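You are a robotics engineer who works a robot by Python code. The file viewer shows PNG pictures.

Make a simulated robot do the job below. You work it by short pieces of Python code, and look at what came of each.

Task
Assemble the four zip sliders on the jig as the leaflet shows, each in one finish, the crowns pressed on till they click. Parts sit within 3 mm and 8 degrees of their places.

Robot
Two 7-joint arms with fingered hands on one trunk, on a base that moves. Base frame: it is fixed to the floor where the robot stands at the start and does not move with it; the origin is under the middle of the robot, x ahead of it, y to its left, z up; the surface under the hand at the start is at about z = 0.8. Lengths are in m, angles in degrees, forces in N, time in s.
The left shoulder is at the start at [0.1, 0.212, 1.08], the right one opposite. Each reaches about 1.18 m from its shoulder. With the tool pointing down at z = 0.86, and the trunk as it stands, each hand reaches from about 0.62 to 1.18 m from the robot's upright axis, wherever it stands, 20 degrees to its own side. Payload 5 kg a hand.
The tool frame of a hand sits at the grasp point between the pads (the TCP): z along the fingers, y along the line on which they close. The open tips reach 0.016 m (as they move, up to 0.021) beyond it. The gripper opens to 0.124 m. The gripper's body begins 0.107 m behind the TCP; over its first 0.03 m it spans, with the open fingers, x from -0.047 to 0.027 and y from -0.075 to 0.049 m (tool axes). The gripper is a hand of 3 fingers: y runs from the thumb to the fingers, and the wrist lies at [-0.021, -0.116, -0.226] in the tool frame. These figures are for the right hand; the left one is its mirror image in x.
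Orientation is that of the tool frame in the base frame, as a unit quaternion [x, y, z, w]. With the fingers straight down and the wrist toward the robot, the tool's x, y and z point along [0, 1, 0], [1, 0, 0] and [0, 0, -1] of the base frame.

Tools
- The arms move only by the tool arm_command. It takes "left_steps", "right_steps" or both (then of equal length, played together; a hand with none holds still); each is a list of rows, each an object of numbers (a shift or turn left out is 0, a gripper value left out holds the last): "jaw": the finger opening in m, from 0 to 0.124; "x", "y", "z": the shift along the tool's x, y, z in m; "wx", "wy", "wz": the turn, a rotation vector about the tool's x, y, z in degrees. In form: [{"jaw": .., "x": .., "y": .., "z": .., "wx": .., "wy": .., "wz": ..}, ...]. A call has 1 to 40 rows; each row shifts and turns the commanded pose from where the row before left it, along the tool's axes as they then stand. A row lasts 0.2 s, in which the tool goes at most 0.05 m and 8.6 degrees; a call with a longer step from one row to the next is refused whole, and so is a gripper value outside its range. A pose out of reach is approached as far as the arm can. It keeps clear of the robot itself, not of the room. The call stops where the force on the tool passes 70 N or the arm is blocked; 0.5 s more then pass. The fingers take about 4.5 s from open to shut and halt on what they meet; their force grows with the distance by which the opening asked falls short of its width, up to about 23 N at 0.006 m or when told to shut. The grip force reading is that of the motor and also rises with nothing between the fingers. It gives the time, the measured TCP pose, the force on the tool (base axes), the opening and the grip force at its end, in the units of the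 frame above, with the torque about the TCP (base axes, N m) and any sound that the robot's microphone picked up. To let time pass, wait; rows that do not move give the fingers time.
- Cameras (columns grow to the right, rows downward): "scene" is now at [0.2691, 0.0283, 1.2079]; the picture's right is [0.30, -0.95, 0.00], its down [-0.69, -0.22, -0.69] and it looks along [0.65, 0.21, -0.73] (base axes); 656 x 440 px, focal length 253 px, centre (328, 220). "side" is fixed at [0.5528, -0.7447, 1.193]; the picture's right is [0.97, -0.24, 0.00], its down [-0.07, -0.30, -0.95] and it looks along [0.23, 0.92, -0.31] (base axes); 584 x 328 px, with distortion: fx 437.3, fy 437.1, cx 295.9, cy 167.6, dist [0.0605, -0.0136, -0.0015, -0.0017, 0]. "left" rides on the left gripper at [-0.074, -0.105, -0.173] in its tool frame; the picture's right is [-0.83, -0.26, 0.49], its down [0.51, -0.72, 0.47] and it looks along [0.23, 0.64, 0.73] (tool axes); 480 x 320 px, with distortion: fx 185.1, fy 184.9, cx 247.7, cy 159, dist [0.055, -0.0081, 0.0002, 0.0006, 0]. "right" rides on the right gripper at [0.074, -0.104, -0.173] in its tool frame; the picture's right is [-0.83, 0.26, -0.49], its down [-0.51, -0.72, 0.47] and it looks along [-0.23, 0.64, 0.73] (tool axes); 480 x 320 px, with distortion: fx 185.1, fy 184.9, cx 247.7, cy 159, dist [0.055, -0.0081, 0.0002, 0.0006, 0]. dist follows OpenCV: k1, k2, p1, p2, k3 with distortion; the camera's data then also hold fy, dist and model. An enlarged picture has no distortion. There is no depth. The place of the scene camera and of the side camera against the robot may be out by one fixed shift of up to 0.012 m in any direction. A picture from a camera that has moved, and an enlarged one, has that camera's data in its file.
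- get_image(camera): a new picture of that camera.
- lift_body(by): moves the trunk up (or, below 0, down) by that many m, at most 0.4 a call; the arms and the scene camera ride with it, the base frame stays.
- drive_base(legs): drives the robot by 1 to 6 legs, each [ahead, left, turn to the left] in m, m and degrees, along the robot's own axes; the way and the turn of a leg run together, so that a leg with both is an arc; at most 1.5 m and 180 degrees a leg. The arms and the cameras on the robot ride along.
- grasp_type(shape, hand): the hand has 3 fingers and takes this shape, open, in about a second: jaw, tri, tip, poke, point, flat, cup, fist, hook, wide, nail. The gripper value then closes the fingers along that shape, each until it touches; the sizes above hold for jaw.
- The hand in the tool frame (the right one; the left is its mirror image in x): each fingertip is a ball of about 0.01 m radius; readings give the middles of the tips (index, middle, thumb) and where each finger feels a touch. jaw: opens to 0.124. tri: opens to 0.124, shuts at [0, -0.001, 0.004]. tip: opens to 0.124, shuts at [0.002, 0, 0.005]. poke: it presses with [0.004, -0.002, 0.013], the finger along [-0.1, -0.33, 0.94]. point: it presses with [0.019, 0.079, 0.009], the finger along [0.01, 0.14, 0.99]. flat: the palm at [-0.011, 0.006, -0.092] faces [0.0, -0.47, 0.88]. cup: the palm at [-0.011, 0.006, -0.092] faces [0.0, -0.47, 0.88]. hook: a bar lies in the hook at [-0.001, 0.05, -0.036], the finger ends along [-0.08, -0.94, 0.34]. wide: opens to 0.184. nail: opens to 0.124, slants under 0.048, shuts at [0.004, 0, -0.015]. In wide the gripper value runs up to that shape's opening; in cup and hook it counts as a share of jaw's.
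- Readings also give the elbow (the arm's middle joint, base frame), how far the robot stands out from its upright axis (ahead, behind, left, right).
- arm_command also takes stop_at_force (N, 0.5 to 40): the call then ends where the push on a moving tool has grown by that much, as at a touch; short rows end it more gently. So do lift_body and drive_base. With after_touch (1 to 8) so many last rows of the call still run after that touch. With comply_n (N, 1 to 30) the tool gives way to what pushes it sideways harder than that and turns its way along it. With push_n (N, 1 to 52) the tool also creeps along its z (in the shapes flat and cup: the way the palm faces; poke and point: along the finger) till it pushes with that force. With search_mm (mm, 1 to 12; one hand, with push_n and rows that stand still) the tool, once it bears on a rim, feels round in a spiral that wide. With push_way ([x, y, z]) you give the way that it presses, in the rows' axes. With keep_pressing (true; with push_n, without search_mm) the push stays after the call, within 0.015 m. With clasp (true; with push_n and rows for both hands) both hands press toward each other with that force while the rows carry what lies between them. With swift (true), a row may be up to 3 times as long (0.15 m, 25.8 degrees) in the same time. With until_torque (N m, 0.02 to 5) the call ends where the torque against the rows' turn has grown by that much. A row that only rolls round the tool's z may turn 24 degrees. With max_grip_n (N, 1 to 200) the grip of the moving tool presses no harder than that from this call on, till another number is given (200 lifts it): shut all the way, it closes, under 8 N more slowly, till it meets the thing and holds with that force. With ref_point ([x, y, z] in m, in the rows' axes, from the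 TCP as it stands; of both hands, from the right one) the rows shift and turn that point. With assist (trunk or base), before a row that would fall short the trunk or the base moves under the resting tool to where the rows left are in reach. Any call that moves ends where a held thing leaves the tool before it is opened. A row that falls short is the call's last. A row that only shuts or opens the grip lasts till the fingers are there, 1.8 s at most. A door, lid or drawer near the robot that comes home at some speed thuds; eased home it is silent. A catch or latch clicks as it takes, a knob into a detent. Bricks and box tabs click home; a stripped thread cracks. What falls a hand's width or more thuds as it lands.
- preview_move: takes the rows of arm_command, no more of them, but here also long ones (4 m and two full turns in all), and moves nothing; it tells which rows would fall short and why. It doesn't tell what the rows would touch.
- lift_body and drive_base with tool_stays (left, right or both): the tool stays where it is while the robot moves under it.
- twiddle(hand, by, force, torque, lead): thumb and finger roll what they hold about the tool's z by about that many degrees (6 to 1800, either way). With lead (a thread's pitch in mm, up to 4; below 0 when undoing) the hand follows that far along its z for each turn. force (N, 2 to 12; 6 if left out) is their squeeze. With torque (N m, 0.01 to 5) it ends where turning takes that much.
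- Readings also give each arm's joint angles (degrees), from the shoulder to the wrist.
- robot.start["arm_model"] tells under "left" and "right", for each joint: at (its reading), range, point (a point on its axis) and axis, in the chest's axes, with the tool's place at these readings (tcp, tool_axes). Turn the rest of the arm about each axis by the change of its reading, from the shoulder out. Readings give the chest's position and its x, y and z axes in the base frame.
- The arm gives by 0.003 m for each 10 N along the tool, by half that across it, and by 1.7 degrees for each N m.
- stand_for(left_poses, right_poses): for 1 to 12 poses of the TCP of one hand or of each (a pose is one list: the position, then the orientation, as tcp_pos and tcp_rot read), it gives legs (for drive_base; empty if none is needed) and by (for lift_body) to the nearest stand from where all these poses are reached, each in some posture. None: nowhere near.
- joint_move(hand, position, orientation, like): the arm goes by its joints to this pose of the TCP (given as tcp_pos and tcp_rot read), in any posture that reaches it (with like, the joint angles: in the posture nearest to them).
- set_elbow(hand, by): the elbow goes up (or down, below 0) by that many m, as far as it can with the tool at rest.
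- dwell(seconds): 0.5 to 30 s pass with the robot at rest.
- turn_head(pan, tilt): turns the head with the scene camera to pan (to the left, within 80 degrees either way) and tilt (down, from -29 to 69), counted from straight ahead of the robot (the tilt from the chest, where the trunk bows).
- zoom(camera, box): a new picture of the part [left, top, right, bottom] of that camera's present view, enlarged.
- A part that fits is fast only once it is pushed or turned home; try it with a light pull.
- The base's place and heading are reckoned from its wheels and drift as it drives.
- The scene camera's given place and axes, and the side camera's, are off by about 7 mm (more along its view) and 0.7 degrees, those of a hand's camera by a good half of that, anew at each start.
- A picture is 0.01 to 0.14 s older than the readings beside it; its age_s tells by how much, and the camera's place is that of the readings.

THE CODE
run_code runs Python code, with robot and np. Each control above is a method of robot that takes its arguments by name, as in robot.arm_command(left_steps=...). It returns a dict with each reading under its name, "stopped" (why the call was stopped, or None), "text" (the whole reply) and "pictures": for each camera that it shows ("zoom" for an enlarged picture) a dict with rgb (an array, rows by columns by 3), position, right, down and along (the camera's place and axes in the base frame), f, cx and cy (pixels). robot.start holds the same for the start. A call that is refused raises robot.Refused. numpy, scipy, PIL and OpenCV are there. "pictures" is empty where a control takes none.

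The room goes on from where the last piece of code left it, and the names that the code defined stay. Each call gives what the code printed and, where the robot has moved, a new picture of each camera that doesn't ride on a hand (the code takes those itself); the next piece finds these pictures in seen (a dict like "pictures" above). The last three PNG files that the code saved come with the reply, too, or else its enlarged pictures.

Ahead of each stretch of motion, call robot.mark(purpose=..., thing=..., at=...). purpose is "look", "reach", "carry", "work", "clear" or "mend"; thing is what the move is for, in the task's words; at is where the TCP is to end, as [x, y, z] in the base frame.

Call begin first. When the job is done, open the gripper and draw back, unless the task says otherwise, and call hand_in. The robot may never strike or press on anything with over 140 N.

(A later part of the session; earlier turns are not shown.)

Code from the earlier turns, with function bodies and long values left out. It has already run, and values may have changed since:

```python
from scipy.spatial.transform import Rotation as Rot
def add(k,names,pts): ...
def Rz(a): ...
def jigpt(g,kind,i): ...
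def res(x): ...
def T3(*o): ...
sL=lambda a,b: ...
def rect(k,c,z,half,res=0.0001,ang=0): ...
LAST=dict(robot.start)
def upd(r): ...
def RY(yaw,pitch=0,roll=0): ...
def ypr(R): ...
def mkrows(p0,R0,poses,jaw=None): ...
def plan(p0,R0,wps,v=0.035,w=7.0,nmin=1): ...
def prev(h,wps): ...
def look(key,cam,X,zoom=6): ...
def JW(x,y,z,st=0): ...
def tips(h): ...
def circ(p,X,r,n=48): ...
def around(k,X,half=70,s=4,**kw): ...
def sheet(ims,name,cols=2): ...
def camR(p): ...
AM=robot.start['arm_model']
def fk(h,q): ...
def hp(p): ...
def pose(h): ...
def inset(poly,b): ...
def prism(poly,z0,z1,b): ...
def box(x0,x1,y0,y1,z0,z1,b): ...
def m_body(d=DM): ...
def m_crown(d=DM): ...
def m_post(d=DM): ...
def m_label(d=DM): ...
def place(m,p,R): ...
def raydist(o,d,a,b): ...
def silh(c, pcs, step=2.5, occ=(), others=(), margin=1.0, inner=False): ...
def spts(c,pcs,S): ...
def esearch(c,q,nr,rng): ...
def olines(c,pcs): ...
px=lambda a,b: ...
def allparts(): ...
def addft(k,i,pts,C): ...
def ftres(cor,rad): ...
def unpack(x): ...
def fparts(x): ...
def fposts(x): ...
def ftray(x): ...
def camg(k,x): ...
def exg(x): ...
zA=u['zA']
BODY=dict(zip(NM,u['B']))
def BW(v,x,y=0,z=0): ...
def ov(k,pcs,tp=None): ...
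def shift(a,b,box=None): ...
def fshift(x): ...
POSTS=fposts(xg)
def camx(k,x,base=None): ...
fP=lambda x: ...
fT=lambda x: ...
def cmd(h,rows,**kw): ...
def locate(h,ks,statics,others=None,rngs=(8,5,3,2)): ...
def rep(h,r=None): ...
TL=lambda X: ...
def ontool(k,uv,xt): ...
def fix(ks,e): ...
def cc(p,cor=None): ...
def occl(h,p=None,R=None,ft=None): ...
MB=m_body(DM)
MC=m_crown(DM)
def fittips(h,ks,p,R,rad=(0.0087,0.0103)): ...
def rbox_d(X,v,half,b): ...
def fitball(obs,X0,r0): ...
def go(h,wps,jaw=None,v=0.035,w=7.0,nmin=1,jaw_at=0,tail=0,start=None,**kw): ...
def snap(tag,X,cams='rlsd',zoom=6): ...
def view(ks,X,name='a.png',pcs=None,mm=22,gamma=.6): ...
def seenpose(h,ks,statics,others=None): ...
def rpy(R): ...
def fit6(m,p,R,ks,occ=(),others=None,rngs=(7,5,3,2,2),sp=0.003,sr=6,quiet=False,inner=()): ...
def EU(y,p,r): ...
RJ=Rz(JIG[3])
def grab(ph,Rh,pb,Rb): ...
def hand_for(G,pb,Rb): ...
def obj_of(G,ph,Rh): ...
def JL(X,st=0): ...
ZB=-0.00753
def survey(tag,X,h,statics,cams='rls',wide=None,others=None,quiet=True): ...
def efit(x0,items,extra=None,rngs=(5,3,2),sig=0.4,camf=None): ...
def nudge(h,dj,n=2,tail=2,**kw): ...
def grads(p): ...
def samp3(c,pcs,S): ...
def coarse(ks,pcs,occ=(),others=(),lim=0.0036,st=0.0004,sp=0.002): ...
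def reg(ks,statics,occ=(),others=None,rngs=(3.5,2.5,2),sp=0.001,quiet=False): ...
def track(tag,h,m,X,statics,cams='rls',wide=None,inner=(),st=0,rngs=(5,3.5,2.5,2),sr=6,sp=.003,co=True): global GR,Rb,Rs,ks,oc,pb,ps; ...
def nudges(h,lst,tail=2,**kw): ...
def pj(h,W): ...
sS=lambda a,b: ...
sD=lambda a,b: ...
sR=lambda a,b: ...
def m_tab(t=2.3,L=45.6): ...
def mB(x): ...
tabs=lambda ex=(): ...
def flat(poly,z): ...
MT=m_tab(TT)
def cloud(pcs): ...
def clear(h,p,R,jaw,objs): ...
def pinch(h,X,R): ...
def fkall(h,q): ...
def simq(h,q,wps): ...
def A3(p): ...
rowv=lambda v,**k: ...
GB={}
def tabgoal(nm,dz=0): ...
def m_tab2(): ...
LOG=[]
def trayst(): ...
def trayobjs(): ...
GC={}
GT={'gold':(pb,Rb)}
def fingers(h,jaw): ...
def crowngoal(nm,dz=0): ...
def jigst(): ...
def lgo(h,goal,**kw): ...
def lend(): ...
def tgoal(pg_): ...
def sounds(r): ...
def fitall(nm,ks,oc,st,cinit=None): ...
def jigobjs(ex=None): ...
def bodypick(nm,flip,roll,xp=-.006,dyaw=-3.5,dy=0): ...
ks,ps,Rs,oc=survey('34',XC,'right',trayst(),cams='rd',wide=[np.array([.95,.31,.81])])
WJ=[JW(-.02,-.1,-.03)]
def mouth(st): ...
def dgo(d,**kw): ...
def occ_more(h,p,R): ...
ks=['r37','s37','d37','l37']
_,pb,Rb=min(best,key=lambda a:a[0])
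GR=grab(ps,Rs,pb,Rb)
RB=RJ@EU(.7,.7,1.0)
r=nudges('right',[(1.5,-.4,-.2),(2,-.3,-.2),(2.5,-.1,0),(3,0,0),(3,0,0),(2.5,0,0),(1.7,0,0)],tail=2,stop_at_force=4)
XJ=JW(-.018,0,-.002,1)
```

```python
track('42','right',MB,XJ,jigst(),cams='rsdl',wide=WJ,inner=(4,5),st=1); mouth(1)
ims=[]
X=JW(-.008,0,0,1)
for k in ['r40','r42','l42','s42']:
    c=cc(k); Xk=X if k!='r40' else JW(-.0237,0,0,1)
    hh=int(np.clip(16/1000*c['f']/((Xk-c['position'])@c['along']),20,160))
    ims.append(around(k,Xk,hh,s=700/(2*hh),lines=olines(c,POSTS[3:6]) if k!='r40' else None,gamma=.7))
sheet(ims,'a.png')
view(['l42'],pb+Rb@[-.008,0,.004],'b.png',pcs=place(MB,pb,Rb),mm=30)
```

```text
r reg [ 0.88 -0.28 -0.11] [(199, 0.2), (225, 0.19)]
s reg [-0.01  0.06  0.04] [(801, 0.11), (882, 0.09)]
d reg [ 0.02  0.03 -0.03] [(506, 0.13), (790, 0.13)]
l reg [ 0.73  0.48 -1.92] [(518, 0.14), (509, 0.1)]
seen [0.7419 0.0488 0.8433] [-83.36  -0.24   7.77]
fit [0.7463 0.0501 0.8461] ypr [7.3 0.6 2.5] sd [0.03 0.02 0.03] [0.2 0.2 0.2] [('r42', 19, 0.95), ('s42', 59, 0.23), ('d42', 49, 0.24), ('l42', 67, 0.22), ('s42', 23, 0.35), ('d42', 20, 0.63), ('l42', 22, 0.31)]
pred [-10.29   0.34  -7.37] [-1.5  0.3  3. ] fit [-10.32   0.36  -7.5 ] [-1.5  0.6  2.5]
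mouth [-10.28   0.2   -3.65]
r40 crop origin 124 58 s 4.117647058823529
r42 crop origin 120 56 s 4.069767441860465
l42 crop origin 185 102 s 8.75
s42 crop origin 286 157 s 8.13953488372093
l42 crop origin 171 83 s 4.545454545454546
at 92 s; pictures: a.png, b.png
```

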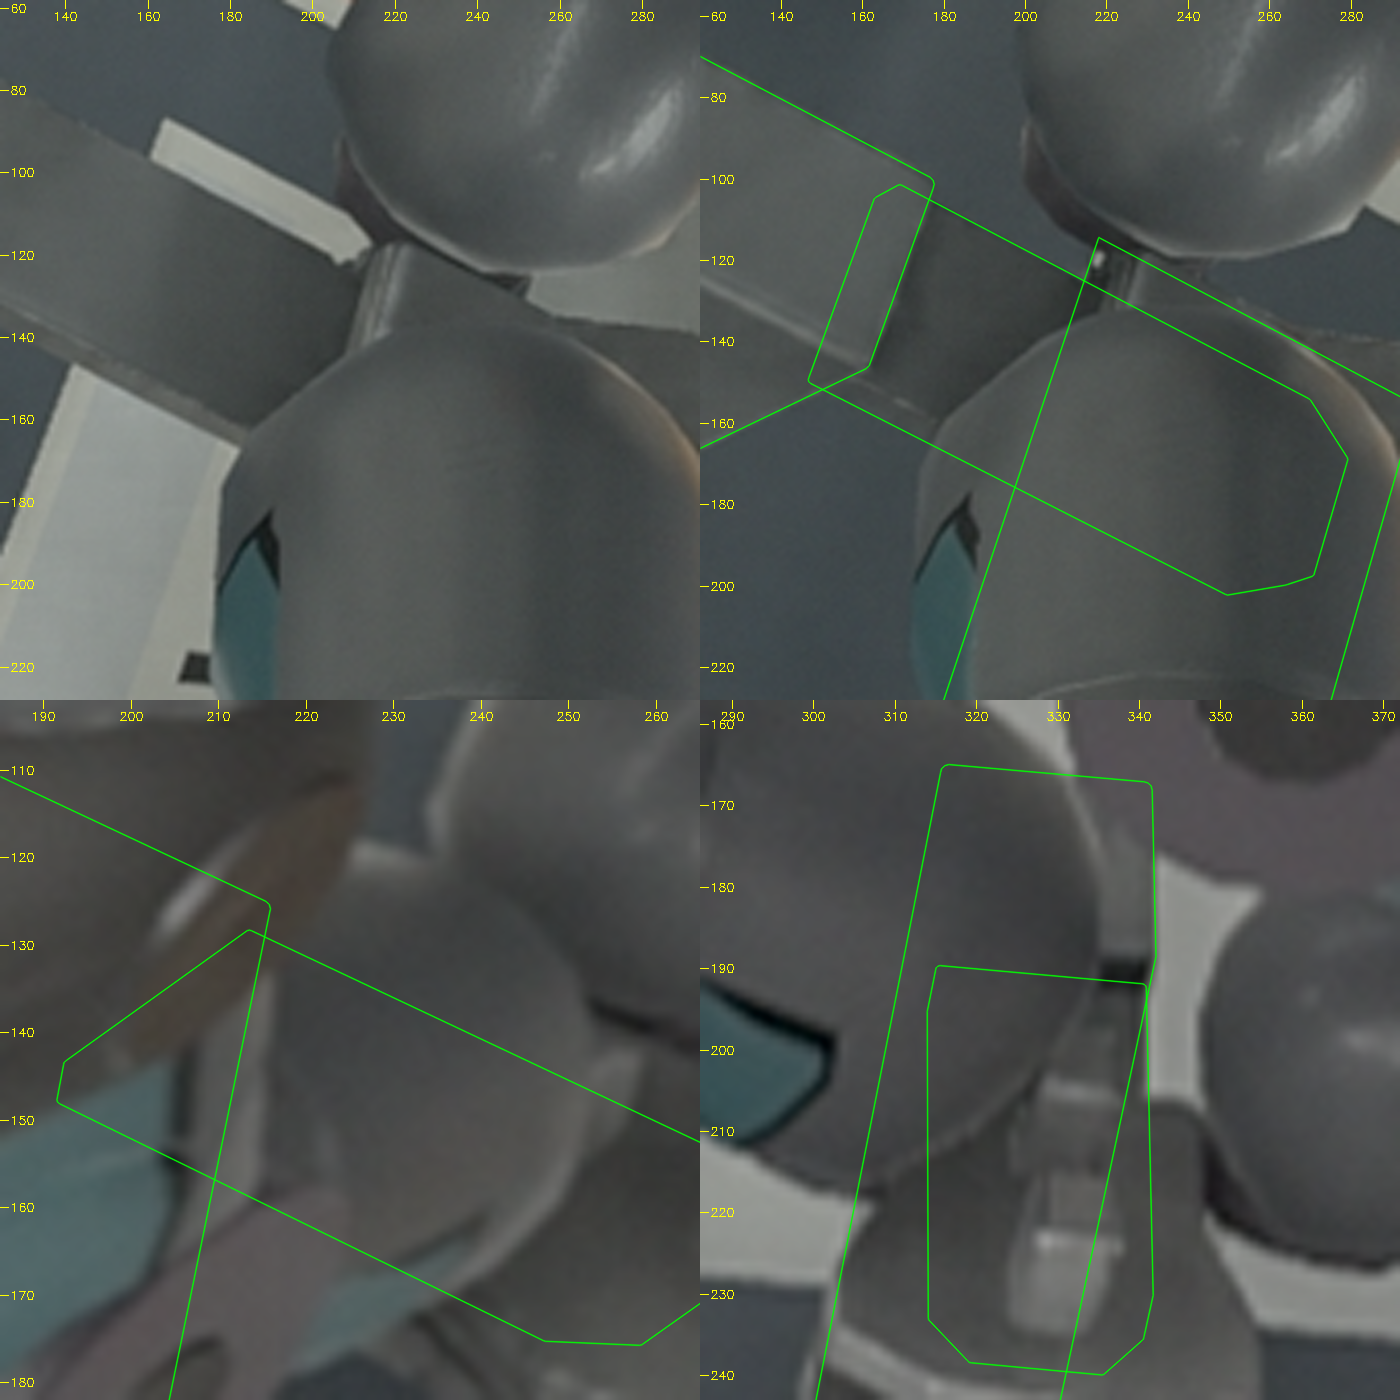

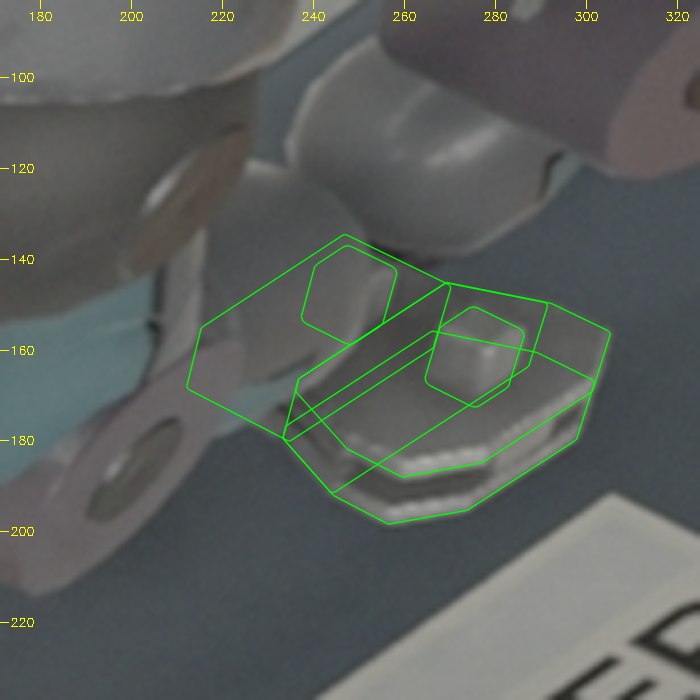

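```python
robot.mark(purpose='work',thing='silver slider body',at=A3(ps+RJ@np.array([2.7,-.3,0])/1000))
c=pb+Rb@[-.005,0,.00385]
dR=RJ@Rot.from_euler('x',-2.5,degrees=True).as_matrix()@RJ.T
p1=c+dR@(ps-c)+RJ@np.array([.6,-.3,0])/1000; p2=p1+RJ@np.array([2.1,0,0])/1000
r=lgo('right',[(p1,dR@Rs),(p2,dR@Rs)],v=.001,w=1.5,tail=2,stop_at_force=8); sounds(r)
track('43','right',MB,XJ,jigst(),cams='rsdl',wide=WJ,inner=(4,5),st=1); mouth(1); lend()
view(ks,pb+Rb@[-.008,0,.004],'a.png',pcs=place(MB,pb,Rb),mm=30)
```

```text
right t 93.2 stop None p [0.7434 0.0489 0.8433] ypr [-83.34  -0.34   5.4 ] F [-0.9, 0.0, -0.5] gap 0.007 grip 6.1 
  tips [[0.006, 0.0119, -0.0153], [-0.0124, -0.0034, -0.0708], [0.0016, -0.0141, -0.0166]] q [143.9, 9.1, -113.1, 89.0, 96.7, -100.3, 157.3]
  extra {'right_mean force': [-0.48, -0.52, -0.8], 'right_touch': [[-0.0002, 0.0048, -0.0075], None, [0.0014, -0.0106, -0.0074]]}
  text: []
r reg [0.79 0.15 0.03] [(201, 0.26), (220, 0.18)]
s reg [-0.02  0.03 -0.04] [(807, 0.11), (892, 0.09)]
d reg [ 0.02  0.03 -0.03] [(517, 0.13), (797, 0.14)]
l reg [ 0.7   0.52 -2.04] [(518, 0.14), (506, 0.1)]
seen [0.7442 0.049  0.8434] [-83.34  -0.34   5.4 ]
fit [0.7484 0.0502 0.846 ] ypr [6.4 1.3 1.1] sd [0.03 0.02 0.03] [0.2 0.2 0.2] [('r43', 17, 0.56), ('s43', 59, 0.21), ('d43', 52, 0.22), ('l43', 66, 0.21), ('s43', 25, 0.46), ('d43', 28, 0.74), ('l43', 23, 0.39)]
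pred [-7.98  0.31 -7.51] [-1.5  0.8  0.1] fit [-8.17  0.15 -7.64] [-2.4  1.3  1.1]
mouth [-8.08  0.07 -3.79]
move err [-0.36  0.42  0.  ] [0.13 0.18 0.03] dq [ 0.1 -1.4 -0.7 -1.2 -0.3 -1.7 -0.2]
r43 crop origin 75 2 s 2.229299363057325
s43 crop origin 245 139 s 4.320987654320987
d43 crop origin 209 80 s 3.977272727272727
l43 crop origin 166 82 s 4.605263157894737
at 93 s; pictures: scene, side, a.png
```

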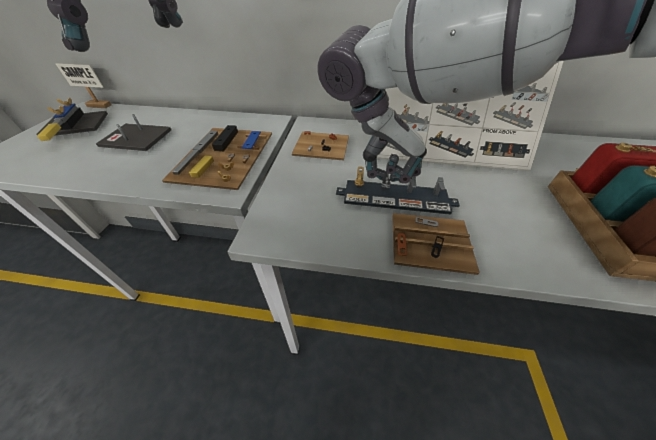

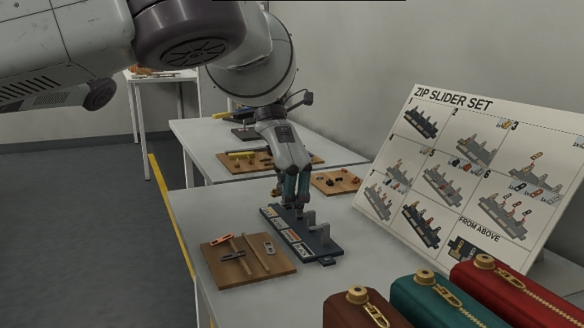

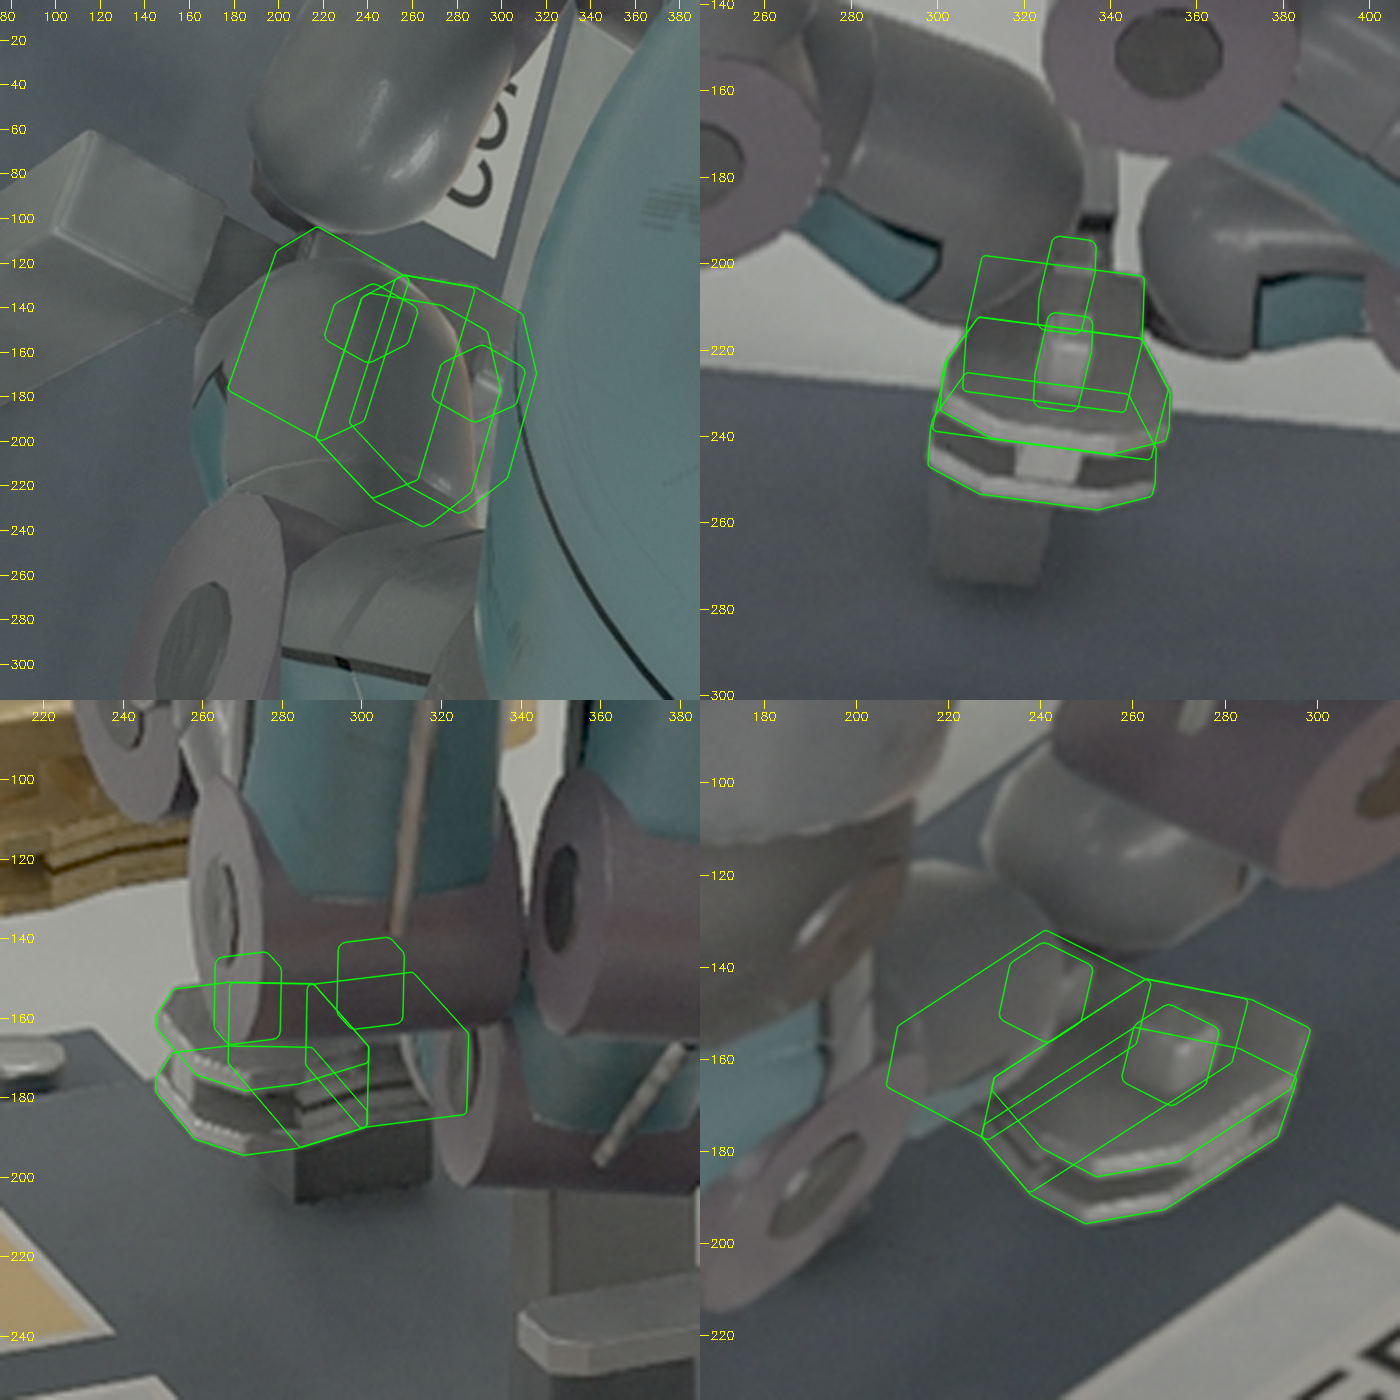

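```python
GB['silver']=(pb,Rb)
for j in (.016,.018,.020): print(j,clear('right',ps,Rs,j,jigobjs()))
to=trayobjs(); to2={k:v for k,v in to.items() if k!='copperB'}
for roll in (-2,0,2,4):
  for xp,jw in((-.006,.020),(-.0185,.025)):
    for dyaw in (-3.5,):
        p,R=bodypick('copper',False,roll,xp,dyaw); print(roll,xp,dyaw,p,clear('right',p,R,jw,to2),clear('right',p,R,jw-.009,to2))
print(MB)
print(LAST['right_elbow'] if 'right_elbow' in LAST else [k for k in LAST])
```

```text
0.016 {'silverB:i1': np.float64(3.9), 'silverB:t1': np.float64(2.1)}
0.018 {'silverB:i1': np.float64(4.8), 'silverB:t1': np.float64(3.0), 'goldC:t2': np.float64(4.6)}
0.02 {'silverB:t1': np.float64(3.8), 'goldC:t2': np.float64(3.9)}
-2 -0.006 -3.5 [0.9605 0.227  0.8037] {'blackC:t1': np.float64(-3.9), 'blackC:t2': np.float64(-3.9)} {'blackC:t1': np.float64(-2.6), 'blackC:t2': np.float64(-3.8)}
-2 -0.0185 -3.5 [0.9684 0.2366 0.8037] {'blackC:t1': np.float64(1.4), 'blackC:t2': np.float64(1.8)} {'blackC:t1': np.float64(2.0), 'blackC:t2': np.float64(0.7)}
0 -0.006 -3.5 [0.9601 0.2273 0.8033] {'blackC:t1': np.float64(-3.0), 'blackC:t2': np.float64(-2.7)} {'blackC:t1': np.float64(-1.7), 'blackC:t2': np.float64(-2.8)}
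0 -0.0185 -3.5 [0.968  0.237  0.8033] {'blackC:t1': np.float64(2.0), 'blackC:t2': np.float64(2.6)} {'blackC:t1': np.float64(2.7), 'blackC:t2': np.float64(1.5)}
2 -0.006 -3.5 [0.9597 0.2277 0.8039] {'blackC:t1': np.float64(-1.2), 'blackC:t2': np.float64(-0.6)} {'blackC:t1': np.float64(0.1), 'blackC:t2': np.float64(-0.7)}
2 -0.0185 -3.5 [0.9676 0.2373 0.8039] {'blackC:t1': np.float64(3.4), 'blackC:t2': np.float64(4.1)} {'blackC:t1': np.float64(4.2), 'blackC:t2': np.float64(3.0)}
4 -0.006 -3.5 [0.9593 0.2281 0.8045] {'blackC:t1': np.float64(0.6), 'blackC:t2': np.float64(1.6)} {'blackC:t1': np.float64(1.9), 'blackC:t2': np.float64(1.3)}
4 -0.0185 -3.5 [0.9673 0.2377 0.8045] {'blackC:t1': np.float64(4.8)} {'blackC:t2': np.float64(4.7)}
[(array([[-0.0094, -0.0066,  0.0004],
       [-0.0004, -0.0066,  0.0004],
       [-0.0004,  0.0066,  0.0004],
       [-0.0094,  0.0066,  0.0004],
       [-0.0094, -0.0066,  0.0073],
       [-0.0004, -0.0066,  0.0073],
       [-0.0004,  0.0066,  0.0073],
       [-0.0094,  0.0066,  0.0073]]), 0.0004), (array([[-0.0094,  0.0067,  0.0004],
       [-0.0156,  0.0089,  0.0004],
       [-0.0156, -0.0089,  0.0004],
       [-0.0094, -0.0067,  0.0004],
       [-0.0094,  0.0067,  0.0073],
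       [-0.0156,  0.0089,  0.0073],
       [-0.0156, -0.0089,  0.0073],
       [-0.0094, -0.0067,  0.0073]]), 0.0004), (array([[-0.0094,  0.0067,  0.0004],
       [-0.0161,  0.009 ,  0.0004],
       [-0.0208,  0.009 ,  0.0004],
       [-0.0235,  0.0049,  0.0004],
       [-0.0235, -0.0049,  0.0004],
       [-0.0208, -0.009 ,  0.0004],
       [-0.0161, -0.009 ,  0.0004],
       [-0.0094, -0.0067,  0.0004],
       [-0.0094,  0.0067,  0.0014],
       [-0.0161,  0.009 ,  0.0014],
       [-0.0208,  0.009 ,  0.0014],
       [-0.0235,  0.0049,  0.0014],
       [-0.0235, -0.0049,  0.0014],
       [-0.0208, -0.009 ,  0.0014],
       [-0.0161, -0.009 ,  0.0014],
       [-0.0094, -0.0067,  0.0014]]), 0.0004), (array([[-0.0094,  0.0067,  0.0063],
       [-0.0161,  0.009 ,  0.0063],
       [-0.0208,  0.009 ,  0.0063],
       [-0.0235,  0.0049,  0.0063],
       [-0.0235, -0.0049,  0.0063],
       [-0.0208, -0.009 ,  0.0063],
       [-0.0161, -0.009 ,  0.0063],
       [-0.0094, -0.0067,  0.0063],
       [-0.0094,  0.0067,  0.0073],
       [-0.0161,  0.009 ,  0.0073],
       [-0.0208,  0.009 ,  0.0073],
       [-0.0235,  0.0049,  0.0073],
       [-0.0235, -0.0049,  0.0073],
       [-0.0208, -0.009 ,  0.0073],
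       [-0.0161, -0.009 ,  0.0073],
       [-0.0094, -0.0067,  0.0073]]), 0.0004), (array([[-0.0083, -0.0012,  0.0074],
       [-0.0047, -0.0012,  0.0074],
       [-0.0047,  0.0012,  0.0074],
       [-0.0083,  0.0012,  0.0074],
       [-0.0083, -0.0012,  0.0129],
       [-0.0047, -0.0012,  0.0129],
       [-0.0047,  0.0012,  0.0129],
       [-0.0083,  0.0012,  0.0129]]), 0.0007), (array([[-0.0193, -0.0012,  0.0074],
       [-0.0157, -0.0012,  0.0074],
       [-0.0157,  0.0012,  0.0074],
       [-0.0193,  0.0012,  0.0074],
       [-0.0193, -0.0012,  0.0129],
       [-0.0157, -0.0012,  0.0129],
       [-0.0157,  0.0012,  0.0129],
       [-0.0193,  0.0012,  0.0129]]), 0.0007)]
[0.5599, -0.2564, 1.2153]
at 93 s; pictures: none, as the robot has not moved
```

```python
for roll in (3,4,5):
  for xp in(-.006,-.007):
    for dyaw in (-3.5,-7,-10,0):
        p,R=bodypick('copper',False,roll,xp,dyaw); print(roll,xp,dyaw,clear('right',p,R,.019,to2),clear('right',p,R,.009,to2))
p,R=bodypick('copper',False,4,-.007,-7)
prev('right',[(ps+[0,0,.03],Rs),(p+[0,0,.06],R),(p,R)])
```

```text
3 -0.006 -3.5 {'blackC:t1': np.float64(-0.2), 'blackC:t2': np.float64(0.5)} {'blackC:t1': np.float64(1.3), 'blackC:t2': np.float64(0.2)}
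3 -0.006 -7 {'blackC:t1': np.float64(0.3), 'blackC:t2': np.float64(0.6)} {'blackC:t1': np.float64(1.6), 'blackC:t2': np.float64(0.4)}
3 -0.006 -10 {'blackC:t1': np.float64(1.0), 'blackC:t2': np.float64(0.9)} {'blackC:t1': np.float64(2.2), 'blackC:t2': np.float64(0.7)}
3 -0.006 0 {'blackC:t1': np.float64(-0.2), 'blackC:t2': np.float64(0.6)} {'blackC:t1': np.float64(1.4), 'blackC:t2': np.float64(0.3)}
3 -0.007 -3.5 {'blackC:t1': np.float64(-0.0), 'blackC:t2': np.float64(0.5)} {'blackC:t1': np.float64(1.4), 'blackC:t2': np.float64(0.3)}
3 -0.007 -7 {'blackC:t1': np.float64(0.6), 'blackC:t2': np.float64(0.7)} {'blackC:t1': np.float64(1.9), 'blackC:t2': np.float64(0.5)}
3 -0.007 -10 {'blackC:t1': np.float64(1.3), 'blackC:t2': np.float64(1.2)} {'blackC:t1': np.float64(2.5), 'blackC:t2': np.float64(0.9)}
3 -0.007 0 {'blackC:t1': np.float64(-0.2), 'blackC:t2': np.float64(0.5)} {'blackC:t1': np.float64(1.3), 'blackC:t2': np.float64(0.2)}
4 -0.006 -3.5 {'blackC:t1': np.float64(0.7), 'blackC:t2': np.float64(1.6)} {'blackC:t1': np.float64(2.2), 'blackC:t2': np.float64(1.2)}
4 -0.006 -7 {'blackC:t1': np.float64(1.1), 'blackC:t2': np.float64(1.6)} {'blackC:t1': np.float64(2.5), 'blackC:t2': np.float64(1.4)}
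4 -0.006 -10 {'blackC:t1': np.float64(1.8), 'blackC:t2': np.float64(1.9)} {'blackC:t1': np.float64(3.0), 'blackC:t2': np.float64(1.7)}
4 -0.006 0 {'blackC:t1': np.float64(0.7), 'blackC:t2': np.float64(1.7)} {'blackC:t1': np.float64(2.3), 'blackC:t2': np.float64(1.3)}
4 -0.007 -3.5 {'blackC:t1': np.float64(0.9), 'blackC:t2': np.float64(1.6)} {'blackC:t1': np.float64(2.3), 'blackC:t2': np.float64(1.3)}
4 -0.007 -7 {'blackC:t1': np.float64(1.4), 'blackC:t2': np.float64(1.7)} {'blackC:t1': np.float64(2.7), 'blackC:t2': np.float64(1.5)}
4 -0.007 -10 {'blackC:t1': np.float64(2.1), 'blackC:t2': np.float64(2.2)} {'blackC:t1': np.float64(3.4), 'blackC:t2': np.float64(1.9)}
4 -0.007 0 {'blackC:t1': np.float64(0.7), 'blackC:t2': np.float64(1.6)} {'blackC:t1': np.float64(2.2), 'blackC:t2': np.float64(1.2)}
5 -0.006 -3.5 {'blackC:t1': np.float64(1.6), 'blackC:t2': np.float64(2.6)} {'blackC:t1': np.float64(3.1), 'blackC:t2': np.float64(2.2)}
5 -0.006 -7 {'blackC:t1': np.float64(2.0), 'blackC:t2': np.float64(2.7)} {'blackC:t1': np.float64(3.4), 'blackC:t2': np.float64(2.4)}
5 -0.006 -10 {'blackC:t1': np.float64(2.6), 'blackC:t2': np.float64(2.9)} {'blackC:t1': np.float64(3.8), 'blackC:t2': np.float64(2.7)}
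5 -0.006 0 {'blackC:t1': np.float64(1.6), 'blackC:t2': np.float64(2.7)} {'blackC:t1': np.float64(3.1), 'blackC:t2': np.float64(2.2)}
5 -0.007 -3.5 {'blackC:t1': np.float64(1.7), 'blackC:t2': np.float64(2.6)} {'blackC:t1': np.float64(3.2), 'blackC:t2': np.float64(2.3)}
5 -0.007 -7 {'blackC:t1': np.float64(2.3), 'blackC:t2': np.float64(2.8)} {'blackC:t1': np.float64(3.6), 'blackC:t2': np.float64(2.5)}
5 -0.007 -10 {'blackC:t1': np.float64(2.9), 'blackC:t2': np.float64(3.2)} {'blackC:t1': np.float64(4.2), 'blackC:t2': np.float64(2.9)}
5 -0.007 0 {'blackC:t1': np.float64(1.6), 'blackC:t2': np.float64(2.7)} {'blackC:t1': np.float64(3.1), 'blackC:t2': np.float64(2.2)}
right hand would fall short: row 3 (row 3: joint 2 at its end (1 is at the shoulder); short by 0.011 m and 0.0 degrees; the last pose is in reach with the trunk moved by -0.05 m; with assist the robot looks for a place from which the rows are in reach)
right fingertips at the last pose, as now bent (base frame): [[0.974, 0.223, 0.819], [0.953, 0.219, 0.876], [0.953, 0.239, 0.823]]
at 93 s; pictures: scene, side
```

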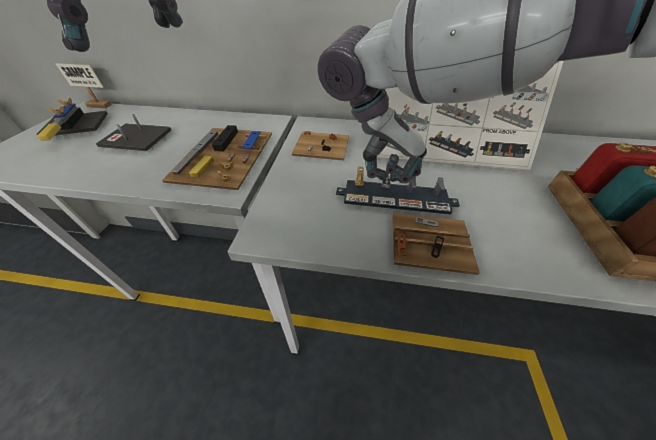

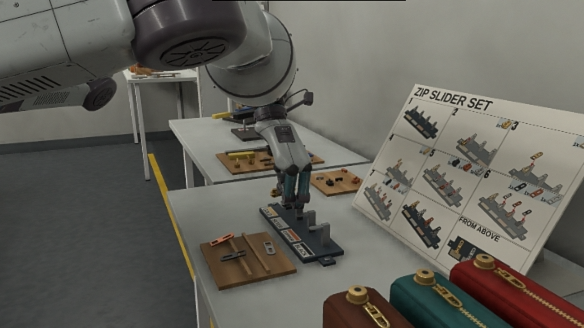

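```python
print(AM['right']['range']); print({k:LAST[k] for k in LAST if 'chest' in k})
from scipy.optimize import least_squares
def iks(h,p,R,n=60,seed=0):
    lim=np.array(AM[h]['range'],float); rng=np.random.default_rng(seed); out=[]
    for i in range(n):
        q=lim[:,0]+rng.random(7)*(lim[:,1]-lim[:,0])
        for _ in range(80):
            pp,RR,pts,axs=fkall(h,q); J=np.r_[np.cross(axs,pp-pts).T,axs.T*.3]; e=np.r_[p-pp,Rot.from_matrix(R@RR.T).as_rotvec()*.3]
            if np.linalg.norm(e)<1e-5: break
            dq=np.degrees(J.T@np.linalg.solve(J@J.T+1e-4*np.eye(6),e)); dq*=min(1,20/np.abs(dq).max()); q=np.clip(q+dq,lim[:,0],lim[:,1])
        if np.linalg.norm(e)<1e-4: out.append((q.copy(),pts[3].copy()))
    out.sort(key=lambda a:a[1][2]); return out
for q,e in iks('right',p,R,150): print(q.round(0),e.round(3))
```

```text
[[-66.0, 170.0], [-23.0, 147.0], [-147.0, 147.0], [2.0, 144.0], [-164.0, 164.0], [-115.0, 115.0], [-172.0, 172.0]]
{'chest position': [0.0838, 0.0002, 1.0924], 'chest axes': [[0.8051, 0.0, -0.5932], [0.0, 1.0, 0.0001], [0.5932, -0.0001, 0.8051]]}
at 93 s; pictures: none, as the robot has not moved
```

```python
def ikb(h,p,R,q0,mar=2):
    lim=np.array(AM[h]['range'],float)+[mar,-mar]
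    def f(q):
        pp,RR,_,_=fkall(h,q); return np.r_[(p-pp)*1000,Rot.from_matrix(R@RR.T).as_rotvec()*300,(q-q0)*1e-3]
    s=least_squares(f,np.clip(q0,lim[:,0]+.1,lim[:,1]-.1),bounds=(lim[:,0],lim[:,1])); return s.x,np.linalg.norm(s.fun[:6]),fkall(h,s.x)[2][3]
def ikall(h,p,R,n=20,mar=2):
    lim=np.array(AM[h]['range'],float); rng=np.random.default_rng(0)
    o=[ikb(h,p,R,lim[:,0]+rng.random(7)*(lim[:,1]-lim[:,0]),mar) for i in range(n)]; o.sort(key=lambda a:a[1]); return o
qn=np.array(LAST['right_joint angles'])
print(ikb('right',p,R,qn))
for q,e,el in ikall('right',p,R)[:8]: print(q.round(0),round(e,1),el.round(3))
print([ (np.array(L['q0']).round(0),L['p0'].round(3)) for L in LOG if L['p0'][0]>.8])
```

```text
(array([123.164 , -21.    , -89.9763,  24.1369,  54.6467, -88.2923,
        92.8611]), np.float64(6.495531099028121), array([ 0.533 , -0.0065,  1.0563]))
[123. -21. -90.  24.  55. -88.  93.] 6.5 [ 0.533 -0.006  1.056]
[123. -21. -90.  24.  55. -88.  93.] 6.5 [ 0.533 -0.006  1.056]
[123. -21. -90.  24.  55. -88.  93.] 6.5 [ 0.533 -0.006  1.056]
[123. -21. -90.  24.  55. -88.  93.] 6.5 [ 0.533 -0.006  1.056]
[ 123.  -21.  -90.   24. -125.   88.  -87.] 6.5 [ 0.533 -0.006  1.056]
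[ 123.  -21.  -90.   24. -125.   88.  -87.] 6.5 [ 0.533 -0.006  1.056]
[ 123.  -21.  -90.   24. -125.   88.  -87.] 6.5 [ 0.533 -0.006  1.056]
[  97.  -21.  -31.   51.  162.  100. -104.] 55.7 [ 0.499 -0.023  0.892]
[(array([126., -17., -94.,  40.,  57., -84.,  86.]), array([0.92 , 0.29 , 0.827])), (array([126., -17., -93.,  40.,  56., -84.,  85.]), array([0.923, 0.287, 0.83 ]))]
at 93 s; pictures: none, as the robot has not moved
```

```python
NC=np.array([[.005+s*.0045,.0165,-.0058] for s in(-1,1)]+[[.003+s*.0045,-.018,-.006] for s in(-1,1)])
def bodypick2(nm,flip,roll,pitch,xp=-.006,dyaw=-3.5,dy=0):
    v=BODY[nm]; R=RY(v[2]+(-90 if flip else 90)+dyaw,pitch,roll); X=BW(v,xp)
    p=X-R@np.array([.0042,-.0008,-.009])+R[:,1]*dy
    p[2]=zA-(NC@R.T)[:,2].min(); return p,R
for roll in (4,5,6):
  for pitch in (-4,-2,0,2,4):
    for dyaw in (-3.5,):
        p,R=bodypick2('copper',False,roll,pitch,-.007,dyaw); 
        res=[round(ikb('right',p,R,np.array([123,-20,-90,24,55,-88,93.]),m)[1],1) for m in (2,3,4,5)]
        print(roll,pitch,dyaw,res,clear('right',p,R,.019,to2))
```

```text
4 -4 -3.5 [np.float64(13.8), np.float64(15.6), np.float64(17.6), np.float64(19.8)] {'blackC:t1': np.float64(1.7), 'blackC:t2': np.float64(2.1)}
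4 -2 -3.5 [np.float64(7.9), np.float64(9.7), np.float64(11.6), np.float64(13.8)] {'blackC:t1': np.float64(1.4), 'blackC:t2': np.float64(1.8)}
4 0 -3.5 [np.float64(2.0), np.float64(3.7), np.float64(5.7), np.float64(7.9)] {'blackC:t1': np.float64(1.0), 'blackC:t2': np.float64(1.6)}
4 2 -3.5 [np.float64(0.0), np.float64(0.0), np.float64(0.0), np.float64(2.0)] {'blackC:t1': np.float64(1.0), 'blackC:t2': np.float64(1.6)}
4 4 -3.5 [np.float64(0.0), np.float64(0.0), np.float64(0.0), np.float64(0.0)] {'blackC:t1': np.float64(0.9), 'blackC:t2': np.float64(1.5)}
5 -4 -3.5 [np.float64(14.2), np.float64(15.9), np.float64(17.9), np.float64(20.0)] {'blackC:t1': np.float64(2.6), 'blackC:t2': np.float64(3.2)}
5 -2 -3.5 [np.float64(8.2), np.float64(10.0), np.float64(11.9), np.float64(14.0)] {'blackC:t1': np.float64(2.3), 'blackC:t2': np.float64(2.9)}
5 0 -3.5 [np.float64(2.3), np.float64(4.0), np.float64(5.9), np.float64(8.0)] {'blackC:t1': np.float64(1.9), 'blackC:t2': np.float64(2.6)}
5 2 -3.5 [np.float64(0.0), np.float64(0.0), np.float64(0.0), np.float64(2.1)] {'blackC:t1': np.float64(1.9), 'blackC:t2': np.float64(2.6)}
5 4 -3.5 [np.float64(0.0), np.float64(0.0), np.float64(0.0), np.float64(0.0)] {'blackC:t1': np.float64(1.8), 'blackC:t2': np.float64(2.6)}
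6 -4 -3.5 [np.float64(14.6), np.float64(16.3), np.float64(18.2), np.float64(20.3)] {'blackC:t1': np.float64(3.5), 'blackC:t2': np.float64(4.2)}
6 -2 -3.5 [np.float64(8.6), np.float64(10.3), np.float64(12.1), np.float64(14.2)] {'blackC:t1': np.float64(3.2), 'blackC:t2': np.float64(3.9)}
6 0 -3.5 [np.float64(2.6), np.float64(4.3), np.float64(6.1), np.float64(8.2)] {'blackC:t1': np.float64(2.9), 'blackC:t2': np.float64(3.7)}
6 2 -3.5 [np.float64(0.0), np.float64(0.0), np.float64(0.1), np.float64(2.2)] {'blackC:t1': np.float64(2.8), 'blackC:t2': np.float64(3.7)}
6 4 -3.5 [np.float64(0.0), np.float64(0.0), np.float64(0.0), np.float64(0.0)] {'blackC:t1': np.float64(2.7), 'blackC:t2': np.float64(3.7)}
at 93 s; pictures: none, as the robot has not moved
```

```python
pk,Rk=bodypick2('copper',False,5,3,-.007,-3.5); print(pk,ypr(Rk))
pj=JW(-.045,0,-.009,2); Rj=RY(95.3,3,5)
wps=[(ps+[0,0,.035],Rs),(np.array([.84,.13,.90]),RY(-63,1.5,5)),(pk+[0,0,.05],Rk),(pk+[0,0,.025],Rk),(pk-[0,0,.003],Rk)]
prev('right',wps+[(pk+[0,0,.04],Rk),(np.array([.82,.13,.93]),RY(25,3,5)),(pj+[0,0,.05],Rj),(pj,Rj)])
qs=simq('right',qn,wps+[(pk+[0,0,.04],Rk),(np.array([.82,.13,.93]),RY(25,3,5)),(pj+[0,0,.05],Rj),(pj,Rj)])
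for q in qs[::5]: 
    f=fkall('right',q); print(q.round(0),f[0].round(3),'elbow',f[2][3].round(3),'cam',(f[0]+f[1]@[.074,-.104,-.173]).round(3))
```

```text
[0.9605 0.229  0.8048] [-42.8333   3.0095   4.992 ]
every row is in reach
right fingertips at the last pose, as now bent (base frame): [[0.716, -0.003, 0.859], [0.737, -0.011, 0.915], [0.722, -0.028, 0.863]]
[ 145.    9. -113.   89.   97. -101.  157.] [0.744 0.048 0.855] elbow [ 0.558 -0.256  1.218] cam [0.809 0.144 1.037]
[ 147.    9. -111.   88.   97. -102.  152.] [0.752 0.056 0.886] elbow [ 0.553 -0.253  1.234] cam [0.808 0.156 1.068]
[ 146.    4. -111.   79.   92.  -99.  140.] [0.8   0.097 0.897] elbow [ 0.556 -0.211  1.229] cam [0.837 0.204 1.08 ]
[ 144.   -3. -112.   66.   88.  -95.  125.] [0.859 0.146 0.899] elbow [ 0.558 -0.157  1.211] cam [0.875 0.257 1.083]
[ 138.  -13. -112.   43.   85.  -88.  106.] [0.931 0.205 0.882] elbow [ 0.551 -0.068  1.16 ] cam [0.927 0.315 1.067]
[ 132.  -19. -114.   31.   83.  -81.   95.] [0.96  0.229 0.834] elbow [ 0.542 -0.027  1.112] cam [0.94  0.337 1.019]
[ 135.  -16. -113.   36.   83.  -79.   93.] [0.959 0.228 0.854] elbow [ 0.547 -0.046  1.131] cam [0.93  0.334 1.039]
[ 142.   -1. -110.   63.   82.  -70.   82.] [0.916 0.201 0.899] elbow [ 0.564 -0.169  1.196] cam [0.844 0.284 1.084]
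[ 145.   13. -107.   83.   82.  -61.   65.] [0.849 0.155 0.926] elbow [ 0.553 -0.282  1.221] cam [0.75  0.201 1.111]
[ 143.   22. -103.   92.   88.  -55.   40.] [0.803 0.111 0.929] elbow [ 0.538 -0.361  1.206] cam [0.694 0.114 1.114]
[140.  31. -99.  97.  98. -55.  12.] [0.764 0.056 0.924] elbow [ 0.518 -0.426  1.176] cam [0.661 0.02  1.109]
[136.  36. -95.  98. 108. -59. -13.] [0.736 0.011 0.914] elbow [ 0.503 -0.464  1.146] cam [ 0.649 -0.056  1.099]
[133.  37. -92.  97. 114. -65. -33.] [ 0.723 -0.012  0.901] elbow [ 0.501 -0.472  1.123] cam [ 0.657 -0.1    1.086]
[130.  36. -92.  96. 115. -66. -40.] [ 0.721 -0.015  0.87 ] elbow [ 0.505 -0.467  1.103] cam [ 0.665 -0.109  1.055]
at 93 s; pictures: scene, side
```

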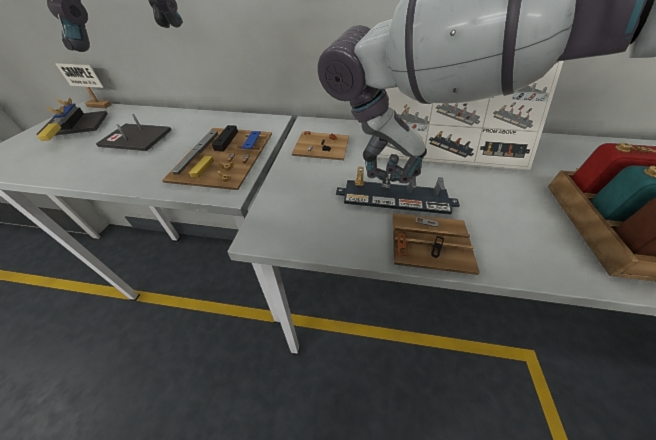

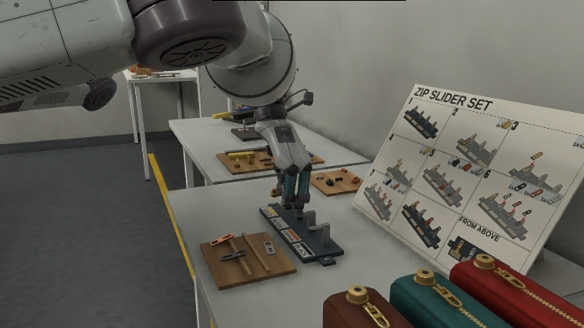

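```python
LB=np.array([0.90,0.105,0.80]); LR=np.array([0.967,-0.313,0.80]); LT=np.array([1.05,0.128,1.06])
LEAF=np.array([LB+a*(LR-LB)+b*(LT-LB) for a in np.linspace(0,1,60) for b in np.linspace(0,1,45)])
def leafclear(p,R,h='right'):
    m=1 if h=='right' else -1; X=(LEAF-p)@R*[m,1,1]
    d1=np.linalg.norm(np.maximum(0,np.maximum([-.04,-.085,-.16]-X,X-[.033,.065,0])),axis=1).min()
    d2=np.linalg.norm(X-[.074,-.104,-.173],axis=1).min()-.03; d3=np.linalg.norm(X-[-.021,-.116,-.226],axis=1).min()-.08
    return min(d1,d2,d3)
def pathclear(wps,start=None):
    p0,R0=start or pose('right'); return round(min(leafclear(*a) for a in plan(p0,R0,wps,v=.01,w=3))*1000)
wps=[(ps+[0,0,.012],Rs),(ps+[0,0,.035],Rs),(np.array([.82,.15,.90]),RY(-63,1.5,5)),(np.array([.925,.222,.875]),RY(-46,3,5)),(pk+[0,0,.025],Rk)]
print('leaflet clearance',pathclear(wps))
robot.mark(purpose='clear',thing='silver slider body',at=A3(ps+[0,0,.02]))
p,R=pose('right'); up=lambda d:dict(zip('xyz',map(float,R.T@[0,0,d])))
r=cmd('right',[{'jaw':.019},up(.004),up(.008),up(.010)]); sounds(r)
ks,ps,Rs,oc=survey('44',XJ,'right',POSTS+place(MB,*GB['gold'])+place(MT,*GT['gold'])+place(MC,*GC['gold']),'rsdl',WJ,place(MB,*GB['silver']))
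fitall('silver',ks,oc,1)
view(ks,XJ,'a.png',pcs=place(MB,*GB['silver']),mm=30)
```

```text
leaflet clearance 24
right t 95.2 stop None p [0.7441 0.0476 0.8658] ypr [-83.28  -0.33   5.36] F [-0.1, -0.2, 0.0] gap 0.0203 grip 0.1 
  tips [[0.0045, 0.02, -0.0145], [-0.0117, -0.0039, -0.0566], [0.0015, -0.021, -0.0159]] q [145.1, 9.5, -112.0, 88.9, 97.5, -101.7, 156.5]
  text: []
r reg [ 0.73  0.75 -0.58] [(266, 0.16), (267, 0.16)]
s reg [-0.12  0.    0.08] [(867, 0.1), (949, 0.09)]
d reg [ 0.02  0.01 -0.02] [(604, 0.12), (851, 0.13)]
l reg [ 0.66  0.53 -1.74] [(601, 0.15), (589, 0.12)]
seen [0.7448 0.0483 0.8652] [-83.28  -0.33   5.36]
silver body [-8.08  0.3  -7.6 ] [-1.  -0.4  0.1] [(48, 0.65), (78, 0.21), (85, 0.2), (100, 0.3)]
r44 crop origin 99 12 s 2.3972602739726026
s44 crop origin 247 140 s 4.320987654320987
d44 crop origin 203 76 s 3.932584269662921
l44 crop origin 171 80 s 4.545454545454546
at 95 s; pictures: scene, side, a.png
```

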